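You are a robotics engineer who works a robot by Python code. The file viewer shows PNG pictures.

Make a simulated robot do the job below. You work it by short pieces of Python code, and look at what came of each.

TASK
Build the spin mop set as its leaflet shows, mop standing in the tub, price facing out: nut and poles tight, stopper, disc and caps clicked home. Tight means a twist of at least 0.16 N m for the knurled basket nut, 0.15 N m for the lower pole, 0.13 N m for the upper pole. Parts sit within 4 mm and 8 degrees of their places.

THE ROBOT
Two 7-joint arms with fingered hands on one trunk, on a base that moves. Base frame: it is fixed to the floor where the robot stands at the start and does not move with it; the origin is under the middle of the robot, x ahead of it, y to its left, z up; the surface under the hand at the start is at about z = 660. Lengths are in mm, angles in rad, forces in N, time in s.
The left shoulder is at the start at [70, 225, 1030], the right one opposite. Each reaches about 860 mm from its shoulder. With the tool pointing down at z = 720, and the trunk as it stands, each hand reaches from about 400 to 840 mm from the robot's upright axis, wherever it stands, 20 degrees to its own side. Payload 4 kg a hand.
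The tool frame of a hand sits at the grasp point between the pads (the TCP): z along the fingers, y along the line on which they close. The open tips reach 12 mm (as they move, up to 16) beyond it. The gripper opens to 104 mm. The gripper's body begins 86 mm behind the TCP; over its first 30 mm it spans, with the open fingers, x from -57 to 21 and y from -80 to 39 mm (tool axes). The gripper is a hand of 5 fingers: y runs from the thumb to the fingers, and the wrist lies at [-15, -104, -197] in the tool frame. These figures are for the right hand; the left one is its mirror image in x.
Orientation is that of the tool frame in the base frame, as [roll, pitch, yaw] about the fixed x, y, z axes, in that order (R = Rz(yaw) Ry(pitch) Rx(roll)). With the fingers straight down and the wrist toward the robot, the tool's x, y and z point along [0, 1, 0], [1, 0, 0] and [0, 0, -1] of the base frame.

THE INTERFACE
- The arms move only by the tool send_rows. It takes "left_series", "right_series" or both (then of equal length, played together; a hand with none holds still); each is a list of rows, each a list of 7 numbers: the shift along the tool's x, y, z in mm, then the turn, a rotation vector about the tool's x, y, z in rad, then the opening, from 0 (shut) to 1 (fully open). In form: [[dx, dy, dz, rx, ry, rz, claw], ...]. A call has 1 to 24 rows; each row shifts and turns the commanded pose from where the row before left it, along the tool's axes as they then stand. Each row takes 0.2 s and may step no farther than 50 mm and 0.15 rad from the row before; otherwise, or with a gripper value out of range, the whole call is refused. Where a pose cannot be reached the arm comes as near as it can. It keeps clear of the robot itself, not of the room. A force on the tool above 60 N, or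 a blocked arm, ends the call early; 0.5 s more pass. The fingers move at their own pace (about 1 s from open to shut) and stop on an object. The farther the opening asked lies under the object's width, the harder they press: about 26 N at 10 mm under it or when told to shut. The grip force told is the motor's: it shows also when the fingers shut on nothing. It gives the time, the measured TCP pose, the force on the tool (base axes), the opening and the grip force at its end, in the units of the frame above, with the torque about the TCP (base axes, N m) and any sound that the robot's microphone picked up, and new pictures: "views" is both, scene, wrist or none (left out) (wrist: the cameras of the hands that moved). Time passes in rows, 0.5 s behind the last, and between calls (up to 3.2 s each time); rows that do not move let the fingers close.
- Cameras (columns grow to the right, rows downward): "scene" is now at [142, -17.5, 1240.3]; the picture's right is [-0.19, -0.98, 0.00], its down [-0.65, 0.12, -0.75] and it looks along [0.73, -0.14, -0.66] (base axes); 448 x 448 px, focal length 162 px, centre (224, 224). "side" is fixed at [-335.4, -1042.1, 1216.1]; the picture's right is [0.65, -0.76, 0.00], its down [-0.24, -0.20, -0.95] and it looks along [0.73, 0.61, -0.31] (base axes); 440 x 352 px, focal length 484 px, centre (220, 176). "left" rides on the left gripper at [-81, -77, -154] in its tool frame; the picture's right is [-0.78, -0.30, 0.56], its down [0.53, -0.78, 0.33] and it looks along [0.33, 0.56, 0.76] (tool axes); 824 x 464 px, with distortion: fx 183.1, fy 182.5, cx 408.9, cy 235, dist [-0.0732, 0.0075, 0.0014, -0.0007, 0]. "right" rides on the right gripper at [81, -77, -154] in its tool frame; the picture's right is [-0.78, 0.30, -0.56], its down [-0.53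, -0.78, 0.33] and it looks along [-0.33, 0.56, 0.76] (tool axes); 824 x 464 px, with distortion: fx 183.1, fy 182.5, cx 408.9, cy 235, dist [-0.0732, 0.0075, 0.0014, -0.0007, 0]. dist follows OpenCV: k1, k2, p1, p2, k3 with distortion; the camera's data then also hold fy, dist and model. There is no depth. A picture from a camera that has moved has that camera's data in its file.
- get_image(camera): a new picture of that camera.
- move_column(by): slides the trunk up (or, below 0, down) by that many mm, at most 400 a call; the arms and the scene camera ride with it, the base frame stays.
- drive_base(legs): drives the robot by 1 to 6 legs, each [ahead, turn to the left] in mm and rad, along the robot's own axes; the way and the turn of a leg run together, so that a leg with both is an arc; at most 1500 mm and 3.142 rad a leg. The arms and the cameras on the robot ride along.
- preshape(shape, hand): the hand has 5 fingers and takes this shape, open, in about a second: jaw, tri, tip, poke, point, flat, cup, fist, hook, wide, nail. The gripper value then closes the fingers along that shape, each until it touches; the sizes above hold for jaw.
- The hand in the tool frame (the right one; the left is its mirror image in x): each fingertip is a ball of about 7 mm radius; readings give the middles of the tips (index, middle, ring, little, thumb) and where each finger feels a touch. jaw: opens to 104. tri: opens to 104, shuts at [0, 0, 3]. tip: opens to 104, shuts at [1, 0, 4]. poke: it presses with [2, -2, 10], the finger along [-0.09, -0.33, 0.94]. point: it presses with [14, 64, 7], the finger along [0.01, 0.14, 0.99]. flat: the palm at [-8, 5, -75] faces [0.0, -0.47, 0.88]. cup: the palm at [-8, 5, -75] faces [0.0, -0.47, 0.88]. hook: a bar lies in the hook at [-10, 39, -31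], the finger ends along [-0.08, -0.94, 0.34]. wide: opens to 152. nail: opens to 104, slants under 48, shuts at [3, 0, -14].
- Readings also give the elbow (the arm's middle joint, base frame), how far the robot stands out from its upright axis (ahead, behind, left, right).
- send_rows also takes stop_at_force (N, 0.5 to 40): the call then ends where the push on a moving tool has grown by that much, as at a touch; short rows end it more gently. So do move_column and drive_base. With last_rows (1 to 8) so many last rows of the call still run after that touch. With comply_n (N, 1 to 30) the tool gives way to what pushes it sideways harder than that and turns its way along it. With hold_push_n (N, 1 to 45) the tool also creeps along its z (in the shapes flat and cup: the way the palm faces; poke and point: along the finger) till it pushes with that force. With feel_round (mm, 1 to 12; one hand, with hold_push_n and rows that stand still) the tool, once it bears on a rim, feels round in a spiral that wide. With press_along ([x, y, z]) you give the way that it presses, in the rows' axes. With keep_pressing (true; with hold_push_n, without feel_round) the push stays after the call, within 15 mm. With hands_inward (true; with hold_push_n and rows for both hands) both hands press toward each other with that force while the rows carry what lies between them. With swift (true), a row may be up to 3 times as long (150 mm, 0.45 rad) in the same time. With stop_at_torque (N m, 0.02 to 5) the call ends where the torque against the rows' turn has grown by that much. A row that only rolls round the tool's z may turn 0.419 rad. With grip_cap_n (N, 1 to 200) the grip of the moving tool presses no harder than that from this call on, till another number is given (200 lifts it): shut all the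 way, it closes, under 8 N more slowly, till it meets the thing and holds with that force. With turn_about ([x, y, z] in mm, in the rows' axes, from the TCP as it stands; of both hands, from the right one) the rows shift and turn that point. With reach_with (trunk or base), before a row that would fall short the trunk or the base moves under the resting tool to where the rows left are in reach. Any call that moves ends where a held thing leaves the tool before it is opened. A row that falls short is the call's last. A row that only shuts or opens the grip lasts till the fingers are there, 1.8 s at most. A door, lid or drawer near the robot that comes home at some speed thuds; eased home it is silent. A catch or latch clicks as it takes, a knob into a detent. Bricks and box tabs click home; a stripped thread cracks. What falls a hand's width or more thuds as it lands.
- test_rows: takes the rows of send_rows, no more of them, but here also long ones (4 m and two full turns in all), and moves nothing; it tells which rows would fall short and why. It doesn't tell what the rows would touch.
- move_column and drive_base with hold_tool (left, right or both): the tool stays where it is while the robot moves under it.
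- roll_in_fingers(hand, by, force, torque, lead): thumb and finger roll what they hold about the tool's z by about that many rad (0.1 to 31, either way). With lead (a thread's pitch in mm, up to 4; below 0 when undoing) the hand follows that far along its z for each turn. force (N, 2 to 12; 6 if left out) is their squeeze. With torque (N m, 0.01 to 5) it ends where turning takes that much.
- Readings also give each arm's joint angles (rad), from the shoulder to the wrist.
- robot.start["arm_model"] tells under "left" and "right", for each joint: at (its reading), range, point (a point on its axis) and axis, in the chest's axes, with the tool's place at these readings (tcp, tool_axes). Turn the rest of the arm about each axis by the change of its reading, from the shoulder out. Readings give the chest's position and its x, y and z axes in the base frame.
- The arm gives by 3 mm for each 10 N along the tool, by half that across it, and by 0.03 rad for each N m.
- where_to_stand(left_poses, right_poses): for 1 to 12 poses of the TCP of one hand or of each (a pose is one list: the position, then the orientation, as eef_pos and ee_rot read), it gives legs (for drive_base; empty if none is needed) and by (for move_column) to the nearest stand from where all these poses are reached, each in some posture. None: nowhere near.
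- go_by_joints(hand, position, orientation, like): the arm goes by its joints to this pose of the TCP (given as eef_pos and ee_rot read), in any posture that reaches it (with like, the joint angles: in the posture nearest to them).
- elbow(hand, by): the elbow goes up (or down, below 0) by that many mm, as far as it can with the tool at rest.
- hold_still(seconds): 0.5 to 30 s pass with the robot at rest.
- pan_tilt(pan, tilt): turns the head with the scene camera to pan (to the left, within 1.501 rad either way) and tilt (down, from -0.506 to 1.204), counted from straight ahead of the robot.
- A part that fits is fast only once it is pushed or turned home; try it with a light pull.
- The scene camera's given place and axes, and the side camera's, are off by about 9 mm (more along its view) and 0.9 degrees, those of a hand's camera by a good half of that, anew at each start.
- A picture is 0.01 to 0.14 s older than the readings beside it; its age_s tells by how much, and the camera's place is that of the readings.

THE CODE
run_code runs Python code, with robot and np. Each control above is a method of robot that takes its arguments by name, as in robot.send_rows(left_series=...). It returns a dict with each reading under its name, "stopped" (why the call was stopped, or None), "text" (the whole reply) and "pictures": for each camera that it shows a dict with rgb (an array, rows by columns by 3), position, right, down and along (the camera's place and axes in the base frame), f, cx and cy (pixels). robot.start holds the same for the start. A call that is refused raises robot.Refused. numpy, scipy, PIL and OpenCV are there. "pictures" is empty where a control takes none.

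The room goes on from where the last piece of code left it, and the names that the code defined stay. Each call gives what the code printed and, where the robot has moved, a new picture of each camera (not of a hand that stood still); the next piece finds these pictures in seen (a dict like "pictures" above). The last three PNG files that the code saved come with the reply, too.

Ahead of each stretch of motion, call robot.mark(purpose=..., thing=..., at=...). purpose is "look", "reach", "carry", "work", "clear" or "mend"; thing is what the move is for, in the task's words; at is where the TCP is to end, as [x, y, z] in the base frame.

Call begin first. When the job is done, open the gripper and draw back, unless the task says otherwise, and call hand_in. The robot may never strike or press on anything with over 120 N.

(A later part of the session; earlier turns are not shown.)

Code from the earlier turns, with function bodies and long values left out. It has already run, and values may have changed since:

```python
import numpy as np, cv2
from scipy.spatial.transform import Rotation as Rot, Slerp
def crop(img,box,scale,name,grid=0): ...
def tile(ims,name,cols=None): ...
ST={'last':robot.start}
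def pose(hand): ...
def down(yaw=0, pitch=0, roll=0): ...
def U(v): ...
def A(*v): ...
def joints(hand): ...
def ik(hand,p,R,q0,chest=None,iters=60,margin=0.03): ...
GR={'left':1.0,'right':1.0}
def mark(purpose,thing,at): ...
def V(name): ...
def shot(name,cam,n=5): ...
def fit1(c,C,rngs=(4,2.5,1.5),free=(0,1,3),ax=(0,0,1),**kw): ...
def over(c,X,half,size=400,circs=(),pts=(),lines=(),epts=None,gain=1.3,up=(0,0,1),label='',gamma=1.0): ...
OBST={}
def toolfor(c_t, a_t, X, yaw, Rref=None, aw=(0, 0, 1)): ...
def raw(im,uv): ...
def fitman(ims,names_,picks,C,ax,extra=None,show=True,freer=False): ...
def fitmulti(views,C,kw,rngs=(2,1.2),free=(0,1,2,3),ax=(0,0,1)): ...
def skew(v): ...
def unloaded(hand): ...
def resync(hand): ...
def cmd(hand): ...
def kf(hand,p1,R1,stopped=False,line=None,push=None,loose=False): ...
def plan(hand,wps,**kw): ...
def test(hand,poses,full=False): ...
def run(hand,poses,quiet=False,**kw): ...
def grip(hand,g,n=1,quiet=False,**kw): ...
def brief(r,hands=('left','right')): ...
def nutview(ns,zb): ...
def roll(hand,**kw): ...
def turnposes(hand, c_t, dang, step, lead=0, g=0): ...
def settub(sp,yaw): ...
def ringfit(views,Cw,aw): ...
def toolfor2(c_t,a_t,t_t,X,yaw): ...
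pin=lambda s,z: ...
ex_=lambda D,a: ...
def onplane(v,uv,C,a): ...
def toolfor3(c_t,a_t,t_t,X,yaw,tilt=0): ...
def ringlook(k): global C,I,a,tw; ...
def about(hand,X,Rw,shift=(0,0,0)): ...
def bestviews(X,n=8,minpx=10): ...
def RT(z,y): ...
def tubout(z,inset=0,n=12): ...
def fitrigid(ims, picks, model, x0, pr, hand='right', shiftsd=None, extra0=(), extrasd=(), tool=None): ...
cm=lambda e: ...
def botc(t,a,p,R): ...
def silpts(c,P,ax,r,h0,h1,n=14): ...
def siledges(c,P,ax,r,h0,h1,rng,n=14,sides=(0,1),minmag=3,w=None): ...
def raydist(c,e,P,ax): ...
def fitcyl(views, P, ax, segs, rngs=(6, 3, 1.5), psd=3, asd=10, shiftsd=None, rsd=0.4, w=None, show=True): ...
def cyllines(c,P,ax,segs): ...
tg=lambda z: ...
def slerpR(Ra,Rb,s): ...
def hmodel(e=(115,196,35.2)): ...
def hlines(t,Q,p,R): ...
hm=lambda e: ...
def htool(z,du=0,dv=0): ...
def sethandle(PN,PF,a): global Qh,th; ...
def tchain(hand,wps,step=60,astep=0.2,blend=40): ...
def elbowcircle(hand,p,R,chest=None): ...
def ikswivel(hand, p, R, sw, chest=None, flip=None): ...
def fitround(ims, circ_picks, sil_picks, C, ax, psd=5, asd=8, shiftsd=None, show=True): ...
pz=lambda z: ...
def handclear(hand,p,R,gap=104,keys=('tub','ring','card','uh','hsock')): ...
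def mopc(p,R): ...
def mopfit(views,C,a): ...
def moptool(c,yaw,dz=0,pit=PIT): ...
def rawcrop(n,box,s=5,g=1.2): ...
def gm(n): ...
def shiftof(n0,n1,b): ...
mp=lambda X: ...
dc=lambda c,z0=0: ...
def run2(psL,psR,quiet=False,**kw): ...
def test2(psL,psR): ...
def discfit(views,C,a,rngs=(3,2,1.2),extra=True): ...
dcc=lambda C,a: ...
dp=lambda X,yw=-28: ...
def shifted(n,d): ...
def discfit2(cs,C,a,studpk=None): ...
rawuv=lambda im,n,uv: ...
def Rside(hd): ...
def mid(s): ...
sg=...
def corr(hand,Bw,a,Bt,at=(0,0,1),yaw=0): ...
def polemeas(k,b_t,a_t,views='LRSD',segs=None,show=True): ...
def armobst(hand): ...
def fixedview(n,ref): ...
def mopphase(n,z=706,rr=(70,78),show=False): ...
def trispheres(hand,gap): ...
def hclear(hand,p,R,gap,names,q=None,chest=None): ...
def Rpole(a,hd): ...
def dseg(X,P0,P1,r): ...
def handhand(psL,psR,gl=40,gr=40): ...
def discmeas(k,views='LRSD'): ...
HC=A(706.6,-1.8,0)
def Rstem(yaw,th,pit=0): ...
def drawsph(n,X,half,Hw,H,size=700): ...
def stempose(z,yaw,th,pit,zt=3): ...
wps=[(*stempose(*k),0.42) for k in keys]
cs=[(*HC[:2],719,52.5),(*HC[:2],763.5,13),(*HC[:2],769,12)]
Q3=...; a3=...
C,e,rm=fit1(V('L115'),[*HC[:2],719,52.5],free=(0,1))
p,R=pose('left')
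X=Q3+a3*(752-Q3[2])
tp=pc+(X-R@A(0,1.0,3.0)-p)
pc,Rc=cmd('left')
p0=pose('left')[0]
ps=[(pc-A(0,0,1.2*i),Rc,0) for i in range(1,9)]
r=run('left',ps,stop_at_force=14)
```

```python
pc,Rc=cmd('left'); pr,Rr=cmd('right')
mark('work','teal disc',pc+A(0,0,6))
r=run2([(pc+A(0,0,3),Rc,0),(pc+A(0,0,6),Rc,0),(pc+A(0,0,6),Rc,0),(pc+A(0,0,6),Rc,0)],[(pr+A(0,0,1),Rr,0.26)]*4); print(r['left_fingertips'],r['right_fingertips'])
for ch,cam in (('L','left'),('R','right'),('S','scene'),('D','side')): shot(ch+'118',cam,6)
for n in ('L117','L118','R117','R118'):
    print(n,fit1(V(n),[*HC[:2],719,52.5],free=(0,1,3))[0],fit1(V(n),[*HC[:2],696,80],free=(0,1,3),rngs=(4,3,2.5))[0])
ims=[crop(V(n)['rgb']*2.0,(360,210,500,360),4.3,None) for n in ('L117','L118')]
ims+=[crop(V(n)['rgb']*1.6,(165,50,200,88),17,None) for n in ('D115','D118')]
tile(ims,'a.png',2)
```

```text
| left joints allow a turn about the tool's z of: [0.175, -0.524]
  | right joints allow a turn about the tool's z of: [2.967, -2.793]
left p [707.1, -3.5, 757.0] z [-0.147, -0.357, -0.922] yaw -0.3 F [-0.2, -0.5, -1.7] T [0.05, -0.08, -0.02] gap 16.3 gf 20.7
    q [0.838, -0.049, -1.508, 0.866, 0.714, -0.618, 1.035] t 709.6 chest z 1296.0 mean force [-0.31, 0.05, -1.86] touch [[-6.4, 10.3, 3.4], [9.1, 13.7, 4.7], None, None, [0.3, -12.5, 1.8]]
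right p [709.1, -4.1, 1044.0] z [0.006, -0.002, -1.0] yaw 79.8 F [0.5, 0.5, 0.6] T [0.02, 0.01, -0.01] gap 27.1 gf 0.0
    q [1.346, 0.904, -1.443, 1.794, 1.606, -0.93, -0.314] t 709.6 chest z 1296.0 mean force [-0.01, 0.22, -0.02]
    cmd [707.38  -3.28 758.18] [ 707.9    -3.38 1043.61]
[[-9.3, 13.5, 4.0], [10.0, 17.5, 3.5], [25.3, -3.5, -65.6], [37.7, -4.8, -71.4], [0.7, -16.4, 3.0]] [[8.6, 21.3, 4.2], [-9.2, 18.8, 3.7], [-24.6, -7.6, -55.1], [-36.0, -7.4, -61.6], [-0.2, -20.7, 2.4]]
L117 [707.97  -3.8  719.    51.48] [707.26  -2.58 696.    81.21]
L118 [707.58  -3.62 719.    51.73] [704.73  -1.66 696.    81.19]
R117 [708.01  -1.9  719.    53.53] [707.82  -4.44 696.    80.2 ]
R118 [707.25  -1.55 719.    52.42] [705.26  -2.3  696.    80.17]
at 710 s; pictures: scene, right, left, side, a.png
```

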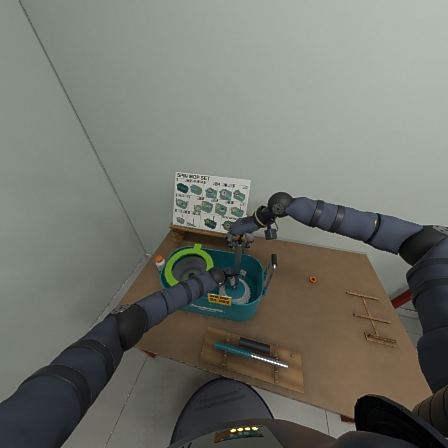

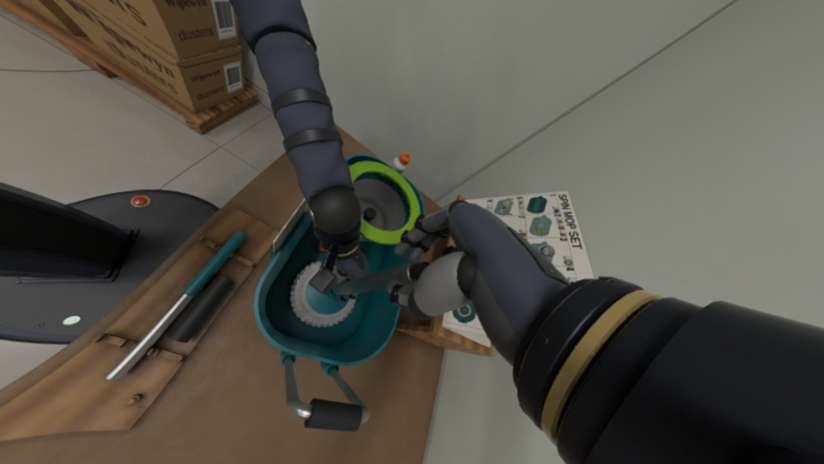

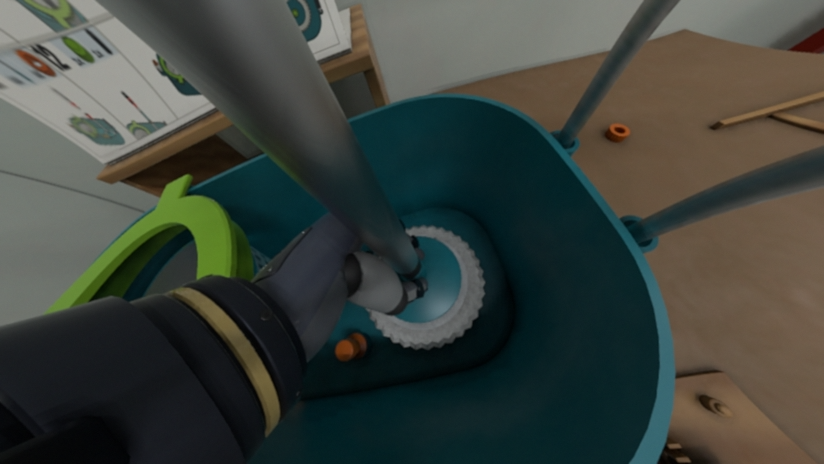

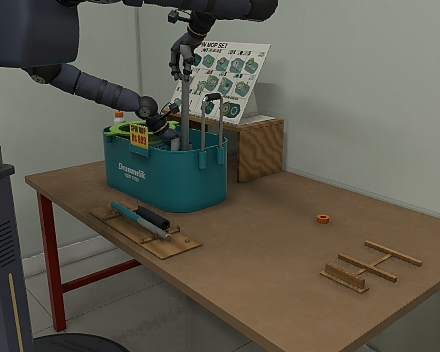

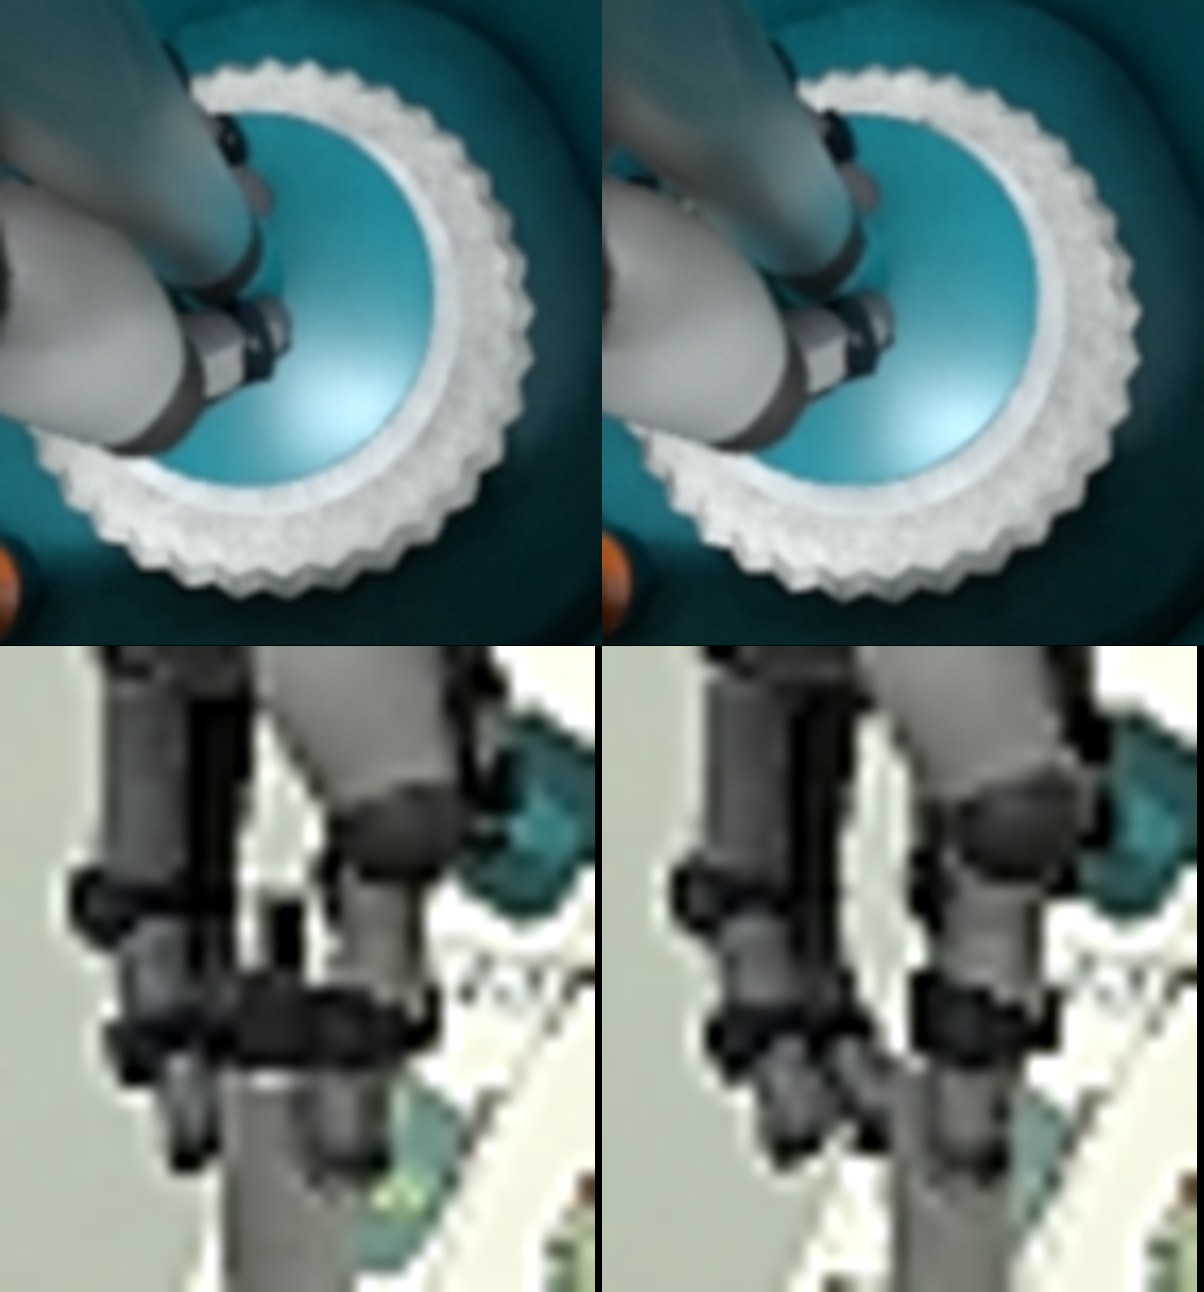

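```python
Q3,a3=fitcyl(['L118','R118','D118','S118'],HC+A(8,-2,900),U(A(0.05,-0.01,1)),{'L118':[(12,-110,30)],'R118':[(12,-90,110)],'D118':[(12,0,110)],'S118':[(12,-30,100)]},rngs=(5,3,1.5),psd=4,asd=3)
pr,Rr=pose('right'); X=Q3+a3*(1040-Q3[2])/a3[2]; print(X,Rr.T@(X-pr)); B3=Q3+a3*(769-Q3[2])/a3[2]; print(B3)
print({k:v for k,v in ST['last'].items() if 'touch' in k})
tile([over(V(n),A(712,-3,1020),90,600,gain=1.9,gamma=0.8,lines=cyllines(V(n),B3,a3,sg)) for n in ('L118','R118','D118')],'a.png')
```

```text
cyl [714.08  -4.21 900.02] [0.047, -0.009, 0.999] sd [1.25 1.04 0.36 0.18] shifts [[-0.0, -0.0, 0.0, 0.0], [0.0, -0.0, -0.0, -0.0], [-0.0, 0.0, 0.0, -0.1], [-0.3, 0.9, 0.0, 0.3]] {('L118', 0): (13, 0.15), ('R118', 0): (23, 0.15), ('D118', 0): (26, 0.18), ('S118', 0): (24, 0.1)}
[ 720.71   -5.49 1040.  ] [-11.65   0.69   4.07]
[707.88  -3.01 769.  ]
{'left_touch': [[-6.4, 10.3, 3.4], [9.1, 13.7, 4.7], None, None, [0.3, -12.5, 1.8]]}
at 710 s; pictures: a.png
```

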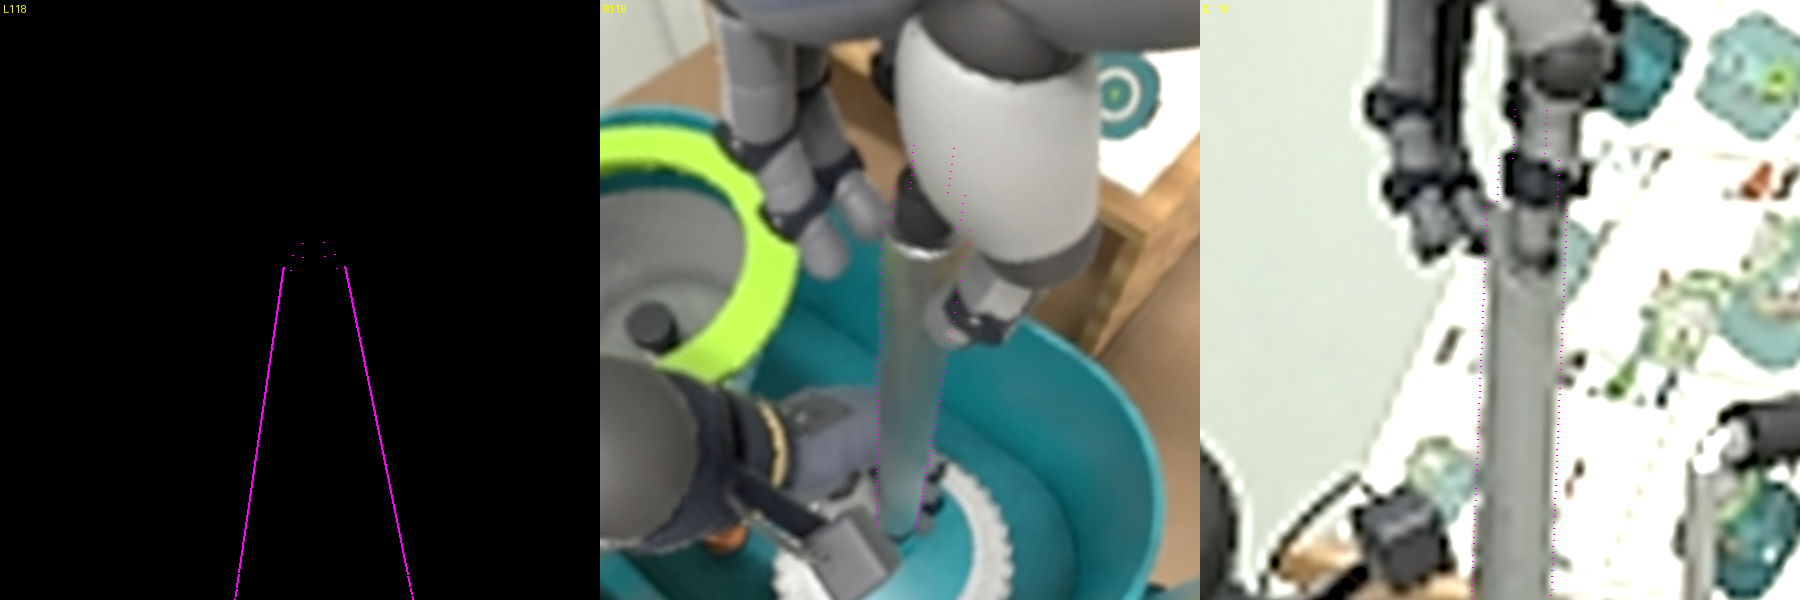

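```python
pc,Rc=cmd('right'); tp=pc+Rc@A(-11.6,-0.8,-0.5)
mark('work','lower pole',tp)
r=run('right',[(pc+Rc@A(-4,-0.3,0),Rc,0.31),(tp,Rc,0.31),(tp,Rc,0.27)],quiet=True)
r=grip('right',0,1,grip_cap_n=200); print(r['right_fingertips'])
tp2=tp+A(707.6,-3.2,0)-A(720.7,-5.5,0)+A(0,0,0.5)
r=run('right',plan('right',[(tp2,Rc,0)],n=4)+[(tp2,Rc,0)]*2); brief(r,('left',)); print(r['left_fingertips'],r['right_fingertips'])
for ch,cam in (('L','left'),('R','right'),('S','scene'),('D','side')): shot(ch+'119',cam,6)
Q3,a3=fitcyl(['L119','R119','D119','S119'],HC+A(1,-1,900),U(A(0.0,-0.0,1)),{'L119':[(12,-110,30)],'R119':[(12,-90,110)],'D119':[(12,0,110)],'S119':[(12,-30,100)]},rngs=(4,3,1.5),psd=3,asd=2)
pr,Rr=pose('right'); X=Q3+a3*(1040-Q3[2])/a3[2]; print(X,Rr.T@(X-pr))
ims=[crop(V(n)['rgb']*2.0,(360,210,500,360),4.3,None) for n in ('L117','L119')]
ims+=[over(V('R119'),A(707,-3,1040),60,600,gain=1.9,gamma=0.8)]
tile(ims,'a.png',3)
```

```text
| right joints allow a turn about the tool's z of: [3.142, -2.618]
right p [719.8, -6.1, 1043.9] z [0.002, -0.003, -1.0] yaw 79.9 F [-0.5, 0.6, -0.3] T [0.05, 0.01, 0.02] gap 14.2 gf 26.1
    q [1.344, 0.894, -1.433, 1.749, 1.63, -0.941, -0.356] t 712.4 chest z 1296.0 mean force [-0.06, 0.23, 0.17] touch [[5.8, 10.6, 3.5], [-6.7, 10.8, 4.1], None, None, [-0.3, -11.0, 3.3]]
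    cmd [ 719.33   -6.14 1044.14]
[[8.0, 13.8, 3.7], [-9.7, 13.9, 3.9], [-24.9, -7.5, -60.0], [-35.4, -7.9, -65.3], [0.3, -16.0, 2.5]]
  | right joints allow a turn about the tool's z of: [2.967, -2.793]
right p [707.3, -4.5, 1045.4] z [0.005, -0.001, -1.0] yaw 79.9 F [1.6, 0.4, -2.6] T [0.06, -0.09, -0.03] gap 13.3 gf 25.5
    q [1.342, 0.909, -1.436, 1.805, 1.6, -0.934, -0.307] t 714.8 chest z 1296.0 mean force [1.16, 0.19, -0.74] touch [[7.3, 10.4, 3.8], [-6.3, 11.6, 5.7], None, None, [-0.1, -10.8, 2.7]]
    cmd [ 706.26   -3.98 1044.76]
  | right joints allow a turn about the tool's z of: [2.967, -2.793]
left p [708.9, -3.0, 759.3] z [-0.139, -0.359, -0.923] yaw -0.3 F [-2.1, -0.6, 1.4] T [-0.1, -0.28, 0.02] gap 16.5 gf 26.2
    q [0.834, -0.042, -1.506, 0.878, 0.698, -0.614, 1.047] t 714.8 chest z 1296.0 mean force [-1.03, -0.04, -0.43] touch [[-4.3, 8.4, 3.0], [7.7, 14.4, 4.7], None, None, [0.2, -13.0, 1.4]]
[[-7.6, 11.9, 3.1], [8.7, 16.7, 3.3], [25.3, -3.5, -65.6], [37.7, -4.8, -71.4], [-0.5, -17.0, 3.3]] [[10.7, 12.3, 4.2], [-9.3, 13.3, 4.6], [-25.0, -3.6, -65.7], [-37.1, -5.0, -71.0], [0.3, -16.0, 2.5]]
cyl [707.02  -3.88 900.  ] [0.012, -0.005, 1.0] sd [1.05 0.98 0.31 0.18] shifts [[-0.0, 0.1, 0.0, -0.0], [0.1, -0.2, -0.0, 0.1], [-0.3, 0.2, 0.0, 0.0], [-0.5, 0.4, 0.0, 0.4]] {('L119', 0): (13, 0.21), ('R119', 0): (22, 0.11), ('D119', 0): (27, 0.1), ('S119', 0): (27, 0.3)}
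[ 708.69   -4.62 1040.  ] [-1.36  0.12  5.41]
at 715 s; pictures: scene, right, side, a.png
```

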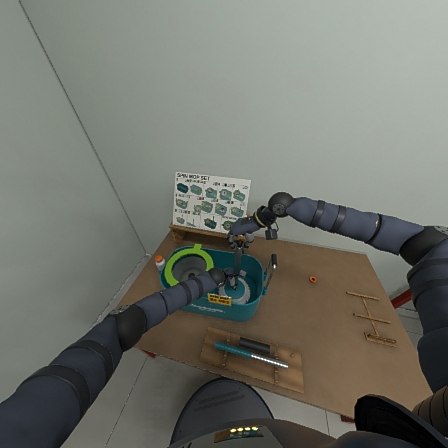

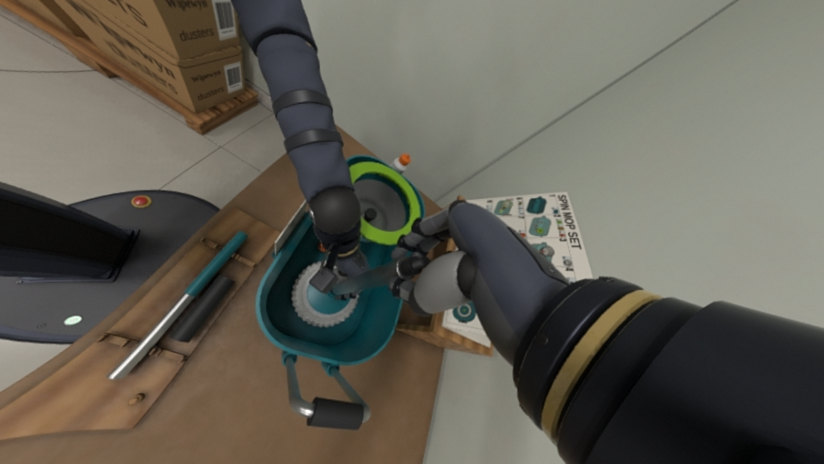

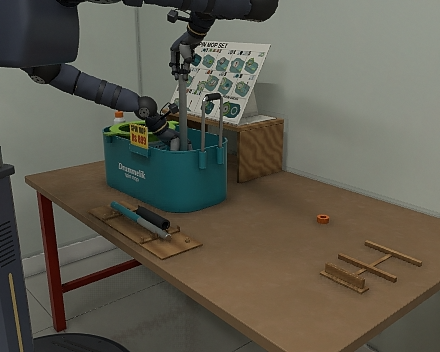

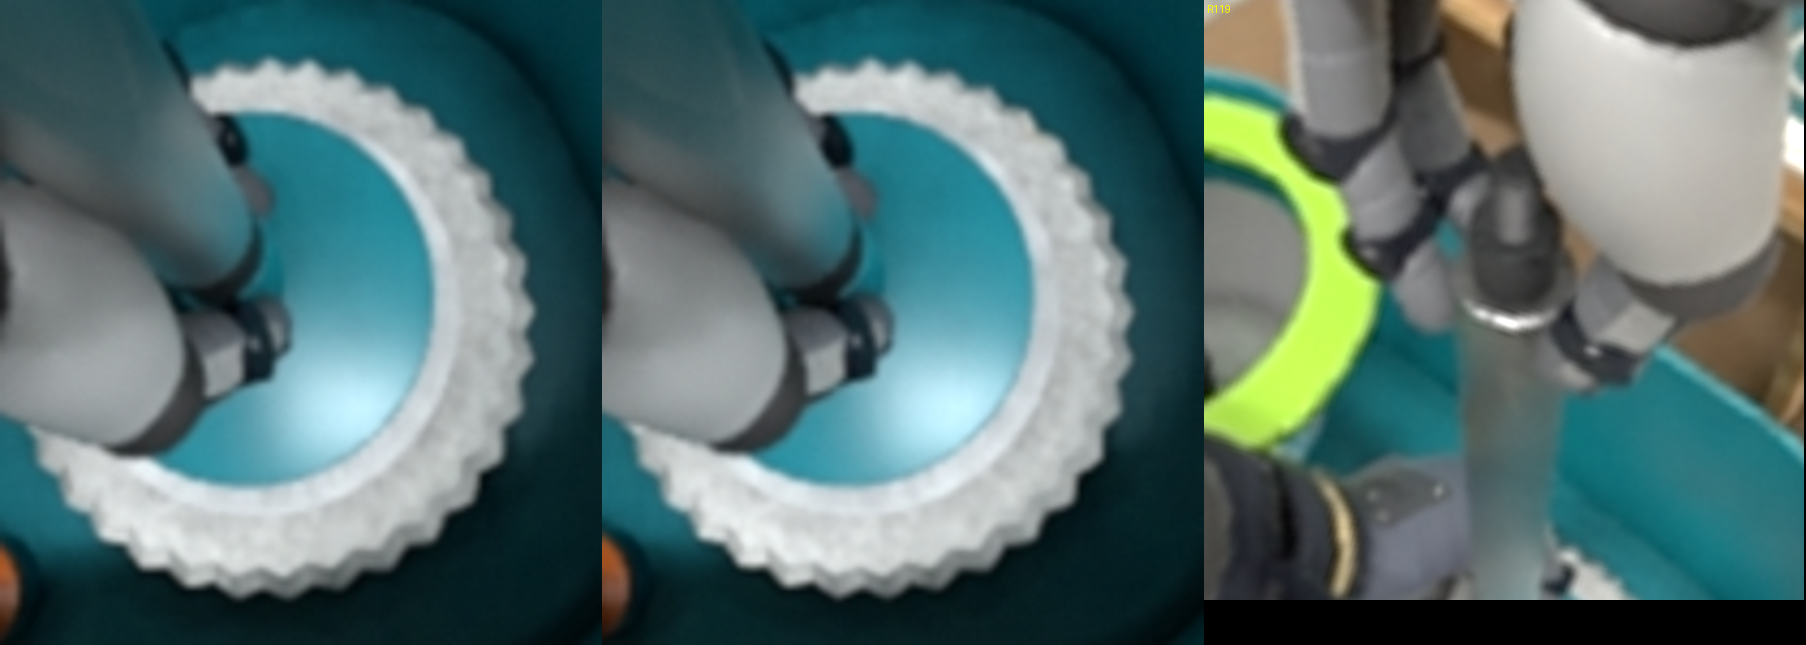

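```python
ps=turnposes('right',(-0.8,0.2,0),40,0.03,lead=1.25)
mark('work','lower pole',ps[-1][0])
r=run('right',ps,stop_at_torque=0.22); brief(r,('left',)); print(r['left_fingertips'],r['right_fingertips'])
shot('L120','left',6); shot('R120','right',6)
ims=[crop(V(n)['rgb']*2.0,(360,210,500,360),4.3,None) for n in ('L119','L120')]
ims+=[over(V('R120'),A(707,-3,1040),60,600,gain=1.9,gamma=0.8)]
tile(ims,'a.png',3)
```

```text
| right joints allow a turn about the tool's z of: [2.618, -3.142]
  | stopped in row 14 (right hand): the torque grew by the amount asked; the commanded pose is now the measured one
right p [706.8, -5.6, 1043.3] z [0.006, 0.004, -1.0] yaw 58.5 F [1.2, 0.8, 0.1] T [0.0, -0.04, 0.23] gap 12.9 gf 26.0
    q [1.354, 0.939, -1.48, 1.946, 1.232, -0.913, 0.311] t 719.5 chest z 1296.3 touch [[6.2, 9.2, 2.8], [-7.0, 11.1, 4.8], None, None, [-0.2, -11.2, 3.2]]
    cmd [ 706.8   -5.6 1043.3]
  | right joints allow a turn about the tool's z of: [2.618, -3.142]
  | stopped in row 14 (right hand): the torque grew by the amount asked; the commanded pose is now the measured one
left p [708.5, -3.0, 758.3] z [-0.146, -0.358, -0.922] yaw -1.0 F [-0.4, 0.8, 0.0] T [-0.1, -0.12, -0.21] gap 15.8 gf 25.8
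    q [0.836, -0.045, -1.51, 0.867, 0.723, -0.606, 1.019] t 719.5 chest z 1296.3 touch [[-7.0, 9.2, 2.9], [8.0, 14.6, 4.4], None, None, [1.9, -12.4, 2.4]]
[[-10.2, 12.0, 2.8], [8.8, 18.2, 4.3], [25.3, -3.5, -65.6], [37.7, -4.8, -71.4], [2.4, -16.2, 1.7]] [[9.6, 12.0, 3.1], [-8.8, 14.8, 4.3], [-25.0, -3.6, -65.7], [-37.1, -5.0, -71.0], [-0.3, -16.4, 2.3]]
at 719 s; pictures: scene, right, side, a.png
```

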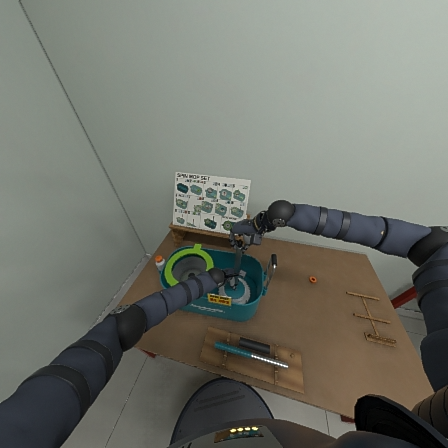

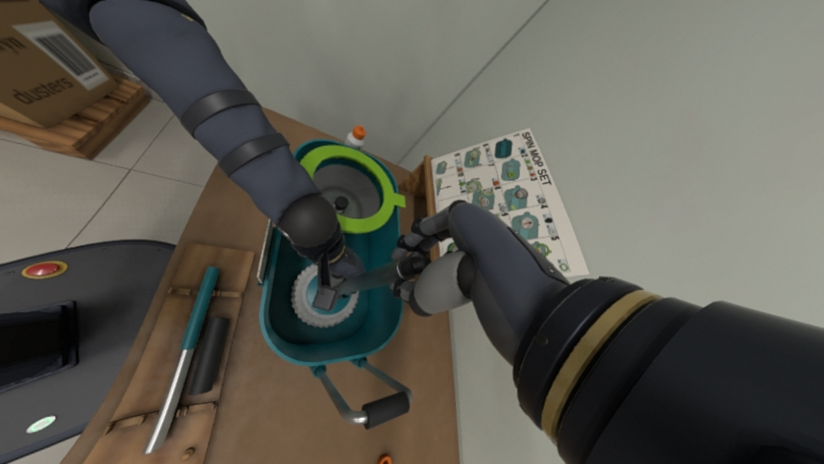

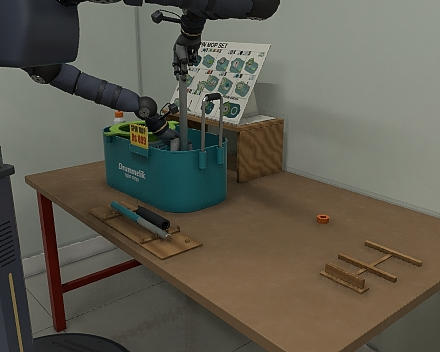

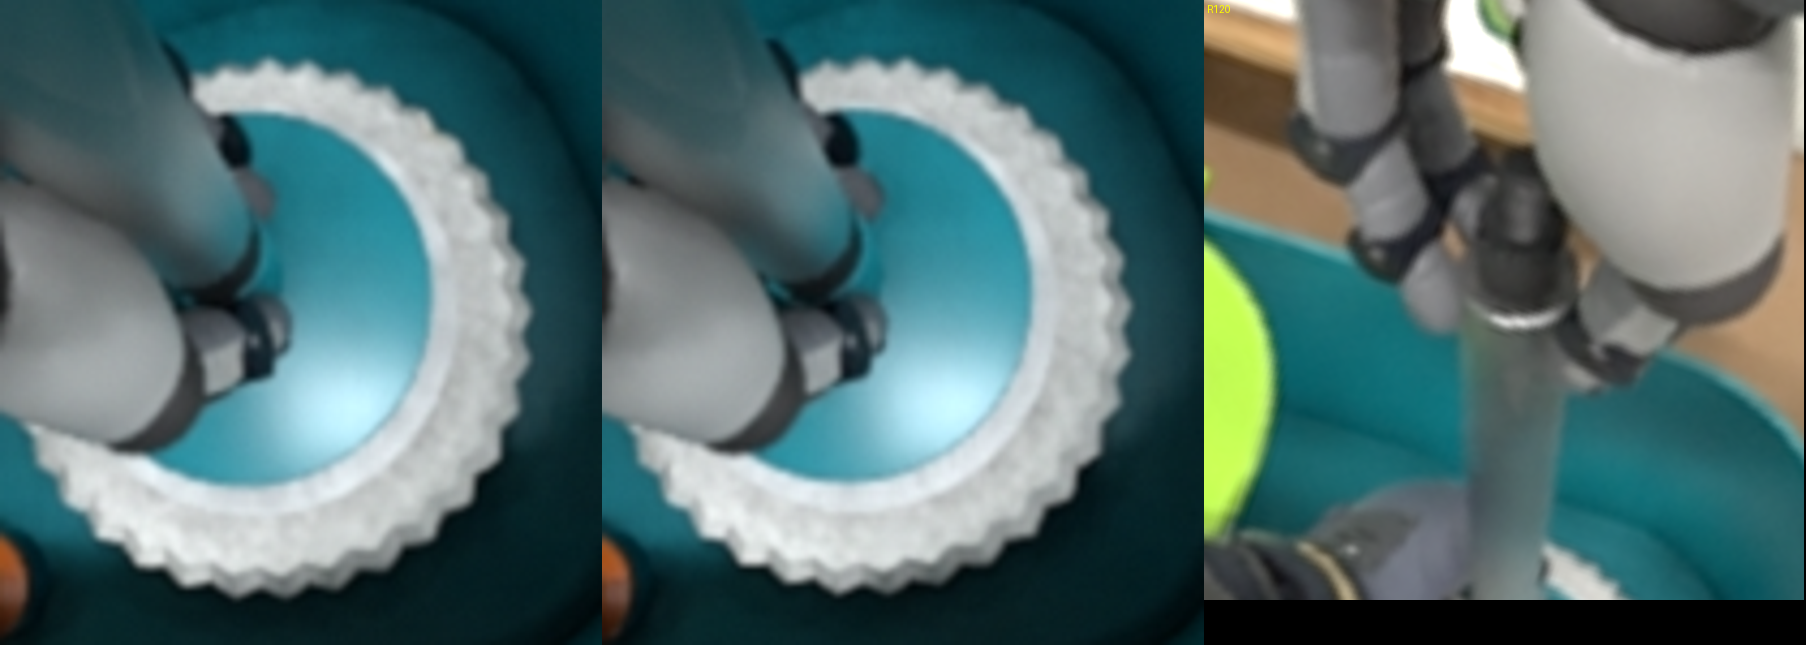

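```python
ps=turnposes('right',(-0.8,0.2,0),3.5,0.02)
r=run('right',ps+[ps[-1]]*2,stop_at_torque=0.06); print(r['left_wrist_torque'])
pl,Rl_=cmd('left'); pr,Rr=cmd('right')
mark('clear','lower pole',pl)
r=run('left',[(pl,Rl_,0.37)]); brief(r,('right',))
shot('L121','left',6); shot('R121','right',6); shot('S121','scene',6); shot('D121','side',6)
Q3,a3=fitcyl(['L121','R121','D121','S121'],HC+A(1,-1,900),U(A(0.0,-0.0,1)),{'L121':[(12,-110,30)],'R121':[(12,-90,110)],'D121':[(12,0,110)],'S121':[(12,-30,100)]},rngs=(4,3,1.5),psd=3,asd=2)
for n in ('L121','R121','S121'):
    print(n,fit1(V(n),[*HC[:2],720,52.5],free=(0,1))[0],fit1(V(n),[*HC[:2],698,80],free=(0,1),rngs=(4,3,2.5))[0])
```

```text
| right joints allow a turn about the tool's z of: [2.618, -3.142]
  | stopped in row 2 (right hand): the held thing left the tool; the commanded pose is now the measured one
right p [707.2, -3.8, 1045.4] z [0.005, 0.005, -1.0] yaw 57.8 F [-0.6, 0.5, -0.2] T [-0.02, 0.03, 0.0] gap 4.3 gf 25.7
    q [1.354, 0.939, -1.477, 1.95, 1.22, -0.918, 0.332] t 720.4 chest z 1296.3 touch [None, [-13.0, -5.0, -2.9], None, None, None]
    cmd [ 707.2   -3.8 1045.4]
[0.06, -0.17, 0.0]
  | left joints allow a turn about the tool's z of: [0.175, -0.698]
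left p [708.4, -5.6, 758.8] z [-0.141, -0.357, -0.924] yaw -0.9 F [0.3, 1.1, 0.8] T [-0.01, -0.02, -0.01] gap 38.1 gf 0.1
    q [0.836, -0.047, -1.508, 0.869, 0.71, -0.607, 1.028] t 721.9 chest z 1296.3 mean force [0.59, -0.75, 0.25]
    cmd [707.68  -3.92 758.41]
  | left joints allow a turn about the tool's z of: [0.175, -0.698]
right p [707.1, -3.9, 1045.4] z [0.005, 0.005, -1.0] yaw 57.8 F [-0.5, 0.1, 0.7] T [0.0, 0.0, -0.03] gap 0.0 gf 25.7
    q [1.354, 0.939, -1.477, 1.951, 1.22, -0.918, 0.333] t 721.9 chest z 1296.3 mean force [-0.04, 0.55, 0.03]
cyl [708.62  -4.53 900.  ] [0.058, 0.042, 0.997] sd [1.39 1.12 0.99 0.7 ] shifts [[0.3, -0.7, 0.0, -0.1], [-0.0, 0.3, -0.0, -0.2], [-2.5, 2.4, 0.0, 0.1], [-0.1, 1.6, -0.1, -0.0]] {('L121', 0): (4, 4.14), ('R121', 0): (7, 0.25), ('D121', 0): (17, 0.53), ('S121', 0): (16, 0.46)}
L121 [707.    -5.63 720.    52.5 ] [704.68  -2.5  698.    80.  ]
R121 [707.97  -4.02 720.    52.5 ] [705.44  -1.98 698.    80.  ]
S121 [709.16  -5.23 720.    52.5 ] [706.62  -1.81 698.    80.  ]
at 722 s; pictures: scene, right, left, side
```

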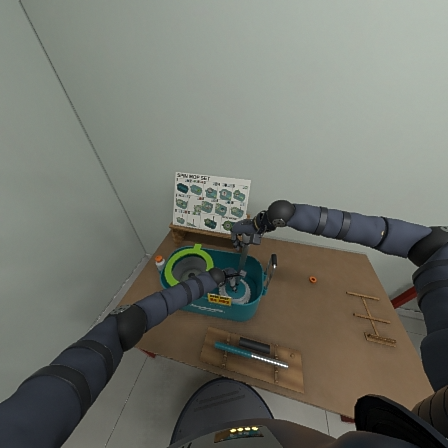

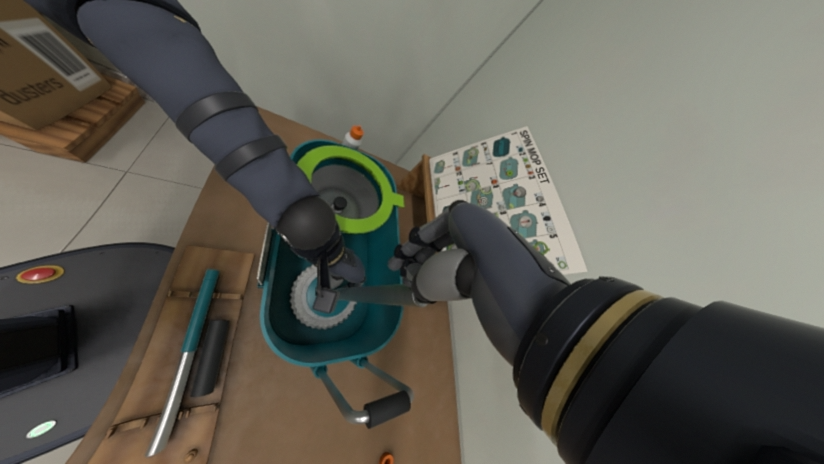

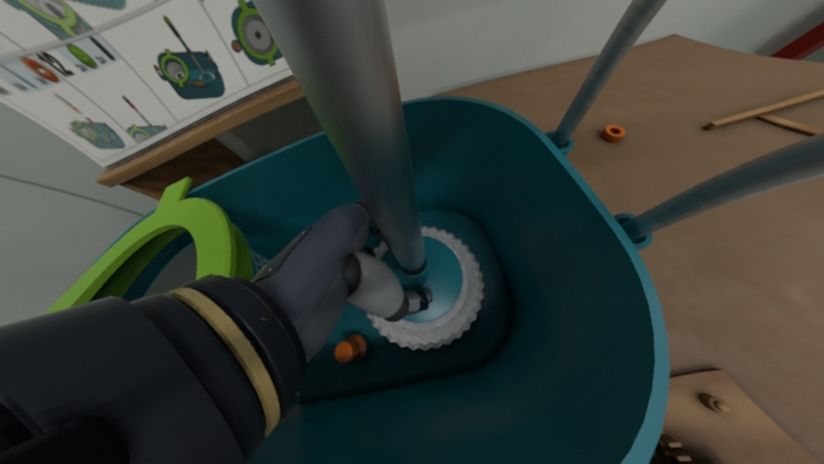

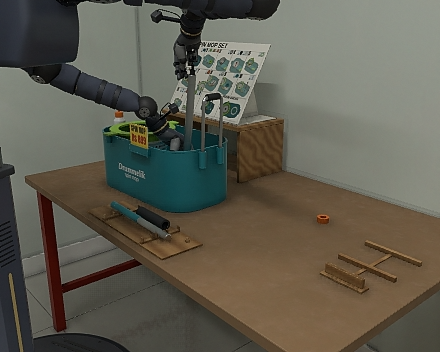

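```python
for ch,cam in (('L','left'),('R','right'),('S','scene'),('D','side')): shot(ch+'122',cam,6)
a0=U(A(0.07,-0.09,1))
Q3,a3=fitcyl(['L122','R122','D122','S122'],A(708,-5,750)+a0*150,a0,{'L122':[(12,-110,30)],'R122':[(12,-90,60)],'D122':[(12,0,110)],'S122':[(12,-60,100)]},rngs=(8,5,3,1.5),psd=6,asd=4)
B3=Q3+a3*(769-Q3[2])/a3[2]; print(B3, B3+a3*280)
ims=[crop(V(n)['rgb']*2.0,(350,210,500,360),4,None) for n in ('L119','L122')]
ims+=[over(V('S122'),A(707,-3,725),95,600,gain=1.9,gamma=0.8)]
ims+=[over(V(n),A(720,-20,950),170,600,gain=1.9,gamma=0.8,lines=cyllines(V(n),B3,a3,sg)) for n in ('R122','D122','S122')]
tile(ims,'a.png',3)
print(np.abs(np.asarray(V('L122')['rgb'],float)-np.asarray(V('L121')['rgb'],float)).mean())
```

```text
cyl [714.37 -20.17 899.16] [0.052, -0.084, 0.995] sd [1.54 0.58 0.47 0.08] shifts [[-0.1, -0.8, -0.1, 0.0], [0.0, 0.8, 0.1, 0.2], [-0.1, 0.1, 0.0, -0.1], [-0.4, -0.5, -0.0, 0.2]] {('L122', 0): (18, 0.23), ('R122', 0): (27, 0.17), ('D122', 0): (25, 0.12), ('S122', 0): (25, 0.2)}
[707.61  -9.19 769.  ] [ 722.07  -32.7  1047.64]
0.3760637826569701
at 722 s; pictures: a.png
```

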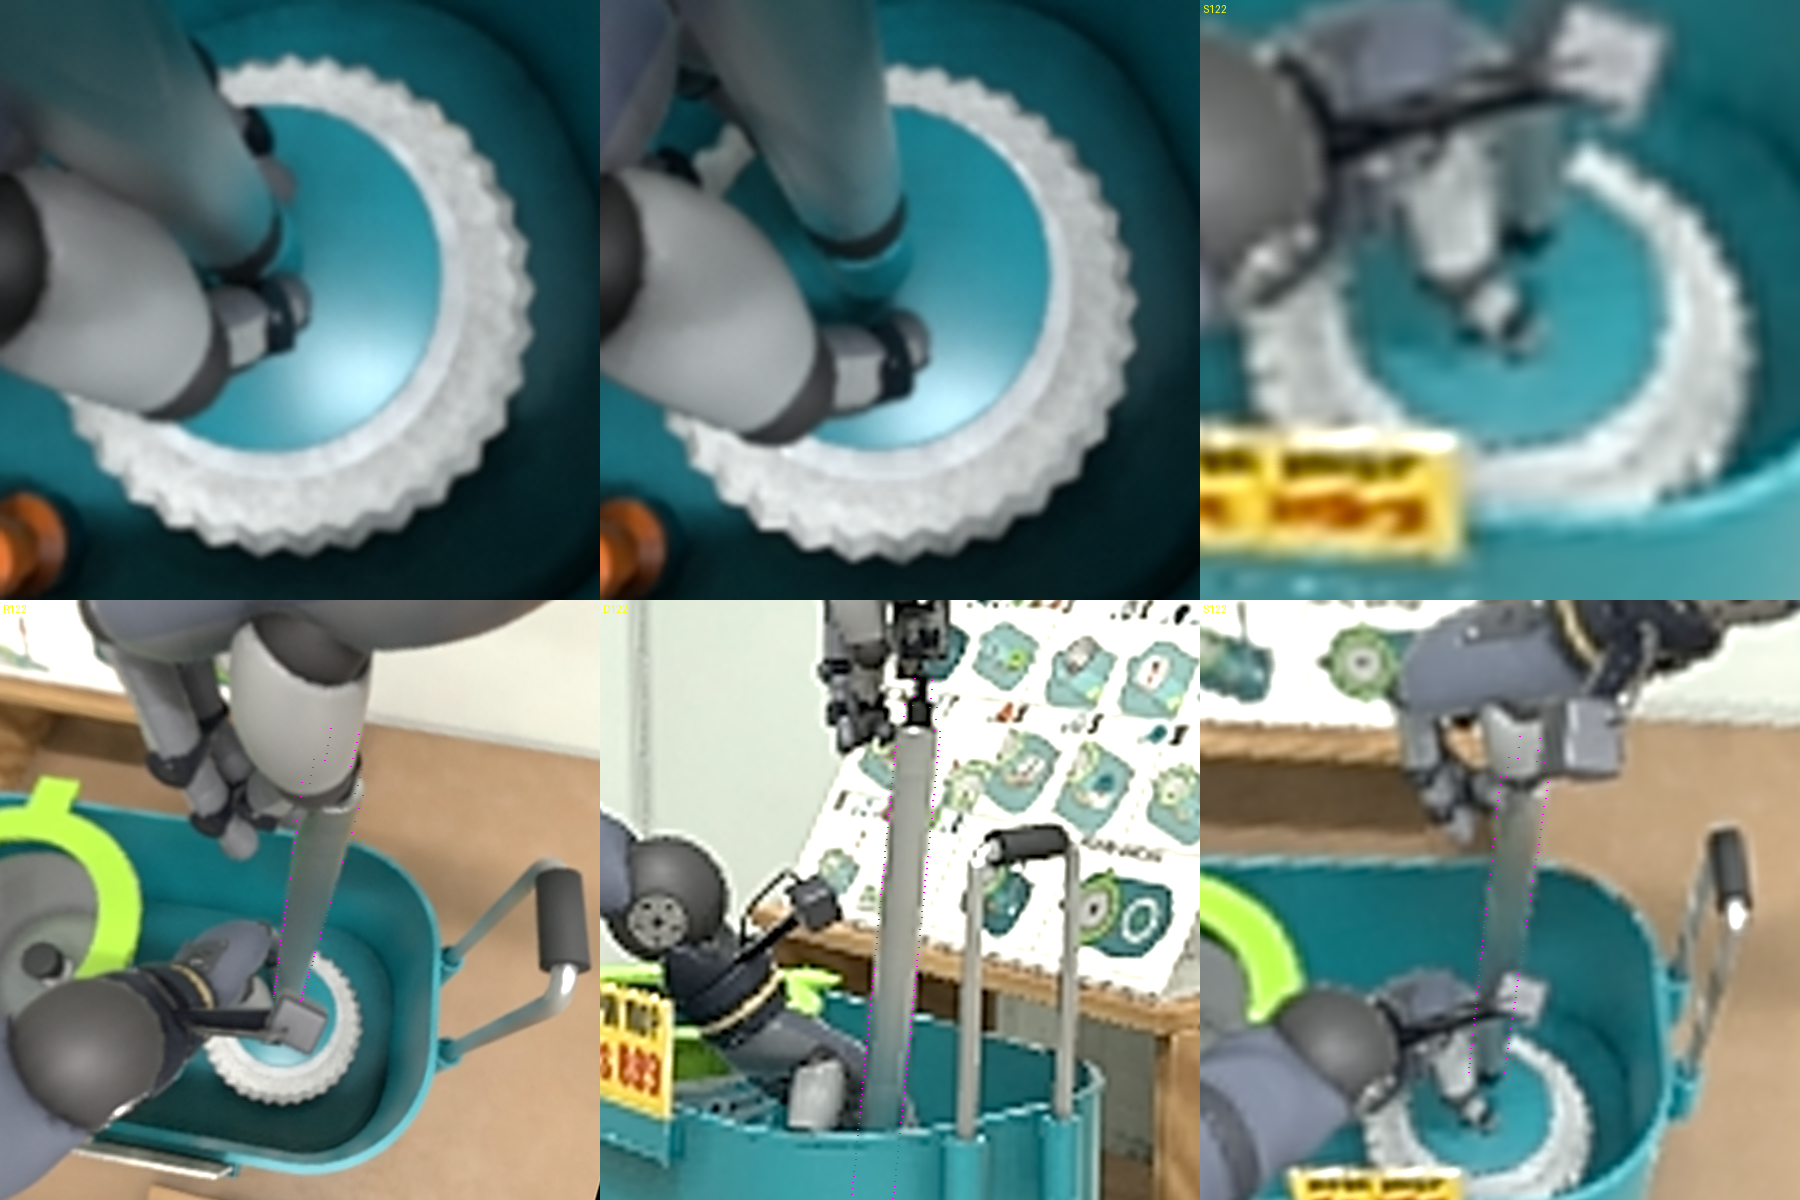

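```python
w=np.cross([0,0,1],a3); D3=Rot.from_rotvec(U(w)*np.arcsin(np.linalg.norm(w))).as_matrix()
axp=lambda z: Q3+a3*(z-Q3[2])/a3[2]
OBST['lpole']=lambda X: dseg(X,axp(765),axp(1076),12)
def lp(z,yaw,th,pit,f,zt=3):
    R=slerpR(np.eye(3),D3,f)@Rstem(yaw,th,pit); return axp(z)-R@A(0,0,zt),R
keys=[(790,0,20,9,0.4),(830,0,22,8,0.9),(872,-2,32,6,1),(918,-5,55,3,1),(950,-6,88,0,1,1.5)]
psL=plan('left',[(*lp(*k),0.42) for k in keys],step=26,astep=0.125,blend=20)
pr,Rr=cmd('right'); GR['right']=0
psR=plan('right',[(pr+A(-3,4,50),Rr,0.0),(pr+A(25,-20,85),Rr,0.3),(A(790,-120,1125),down(35),0.45)],step=35,blend=20)
names=('tub','ring','card','uh','lpole','mop')
q=joints('left')
for p_,R_,g in psL:
    q,e=ik('left',p_,R_,q); print(p_.round(0),hclear('left',p_,R_,42,names,q),round(e,1))
for p_,R_,g in psR: print(p_.round(0),hclear('right',p_,R_,104*g,('lpole','uh')))
print(handhand(psL,psR)); print(test2(psL,psR))
```

```text
[708.  -6. 770.] {'tub': 54, 'ring': 19, 'card': 34, 'uh': 67, 'lpole': 8, 'mop': 20} 0.0
[709. -10. 795.] {'tub': 57, 'ring': 31, 'card': 52, 'uh': 58, 'lpole': 8, 'mop': 44} 0.0
[711. -12. 819.] {'tub': 55, 'ring': 43, 'card': 66, 'uh': 54, 'lpole': 8, 'mop': 68} 0.0
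[712. -14. 843.] {'tub': 59, 'ring': 53, 'card': 76, 'uh': 64, 'lpole': 8, 'mop': 93} 0.0
[713. -16. 867.] {'tub': 68, 'ring': 62, 'card': 85, 'uh': 91, 'lpole': 8, 'mop': 116} 0.0
[714. -17. 885.] {'tub': 76, 'ring': 67, 'card': 89, 'uh': 95, 'lpole': 8, 'mop': 134} 0.0
[715. -18. 899.] {'tub': 83, 'ring': 71, 'card': 90, 'uh': 94, 'lpole': 8, 'mop': 147} 0.0
[715. -19. 911.] {'tub': 88, 'ring': 73, 'card': 89, 'uh': 93, 'lpole': 8, 'mop': 159} 0.1
[716. -20. 920.] {'tub': 93, 'ring': 74, 'card': 87, 'uh': 92, 'lpole': 8, 'mop': 169} 0.1
[716. -20. 928.] {'tub': 93, 'ring': 71, 'card': 82, 'uh': 92, 'lpole': 8, 'mop': 174} 0.0
[716. -21. 935.] {'tub': 92, 'ring': 67, 'card': 75, 'uh': 92, 'lpole': 8, 'mop': 174} 0.1
[717. -22. 941.] {'tub': 91, 'ring': 63, 'card': 68, 'uh': 92, 'lpole': 8, 'mop': 173} 0.0
[717. -23. 947.] {'tub': 88, 'ring': 57, 'card': 61, 'uh': 92, 'lpole': 8, 'mop': 174} 0.0
[717. -23. 950.] {'tub': 79, 'ring': 54, 'card': 57, 'uh': 92, 'lpole': 8, 'mop': 174} 0.0
[ 706.   -2. 1063.] {'lpole': 12, 'uh': 120}
[ 708.   -3. 1097.] {'lpole': 16, 'uh': 134}
[ 726.  -19. 1122.] {'lpole': 23, 'uh': 135}
[ 745.  -46. 1129.] {'lpole': 39, 'uh': 125}
[ 763.  -75. 1128.] {'lpole': 52, 'uh': 112}
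[ 781. -105. 1126.] {'lpole': 79, 'uh': 107}
[ 790. -120. 1125.] {'lpole': 95, 'uh': 108}
[71, 80, 86, 83, 97, 134, 163, 176, 187, 185, 183, 181, 176, 172]
every row is in reach
at 722 s; pictures: scene, side
```

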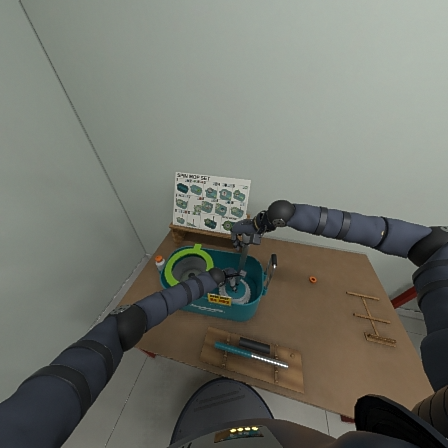

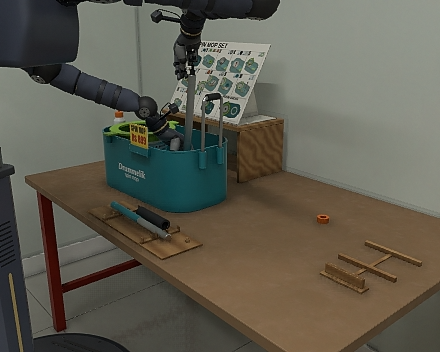

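```python
mark('clear','lower pole',psR[-1][0])
r=run('right',psR)
for ch,cam in (('L','left'),('R','right'),('S','scene'),('D','side')): shot(ch+'123',cam,6)
print(np.abs(np.asarray(V('L123')['rgb'],float)-np.asarray(V('L122')['rgb'],float)).mean())
tile([over(V(n),A(715,-15,900),200,600,gain=1.9,gamma=0.8,lines=cyllines(V(n),B3,a3,sg)) for n in ('R123','D123','S123')],'a.png')
```

```text
| right joints allow a turn about the tool's z of: [2.967, -2.793]
right p [791.1, -122.4, 1127.7] z [-0.0, -0.0, -1.0] yaw 35.3 F [0.7, 0.2, 0.5] T [-0.03, 0.02, 0.0] gap 45.5 gf 0.0
    q [1.513, 1.11, -1.405, 1.801, 1.347, -1.08, 0.377] t 723.9 chest z 1294.3
    cmd [ 790.56 -120.68 1125.96]
6.167544165467531
at 724 s; pictures: scene, right, side, a.png
```

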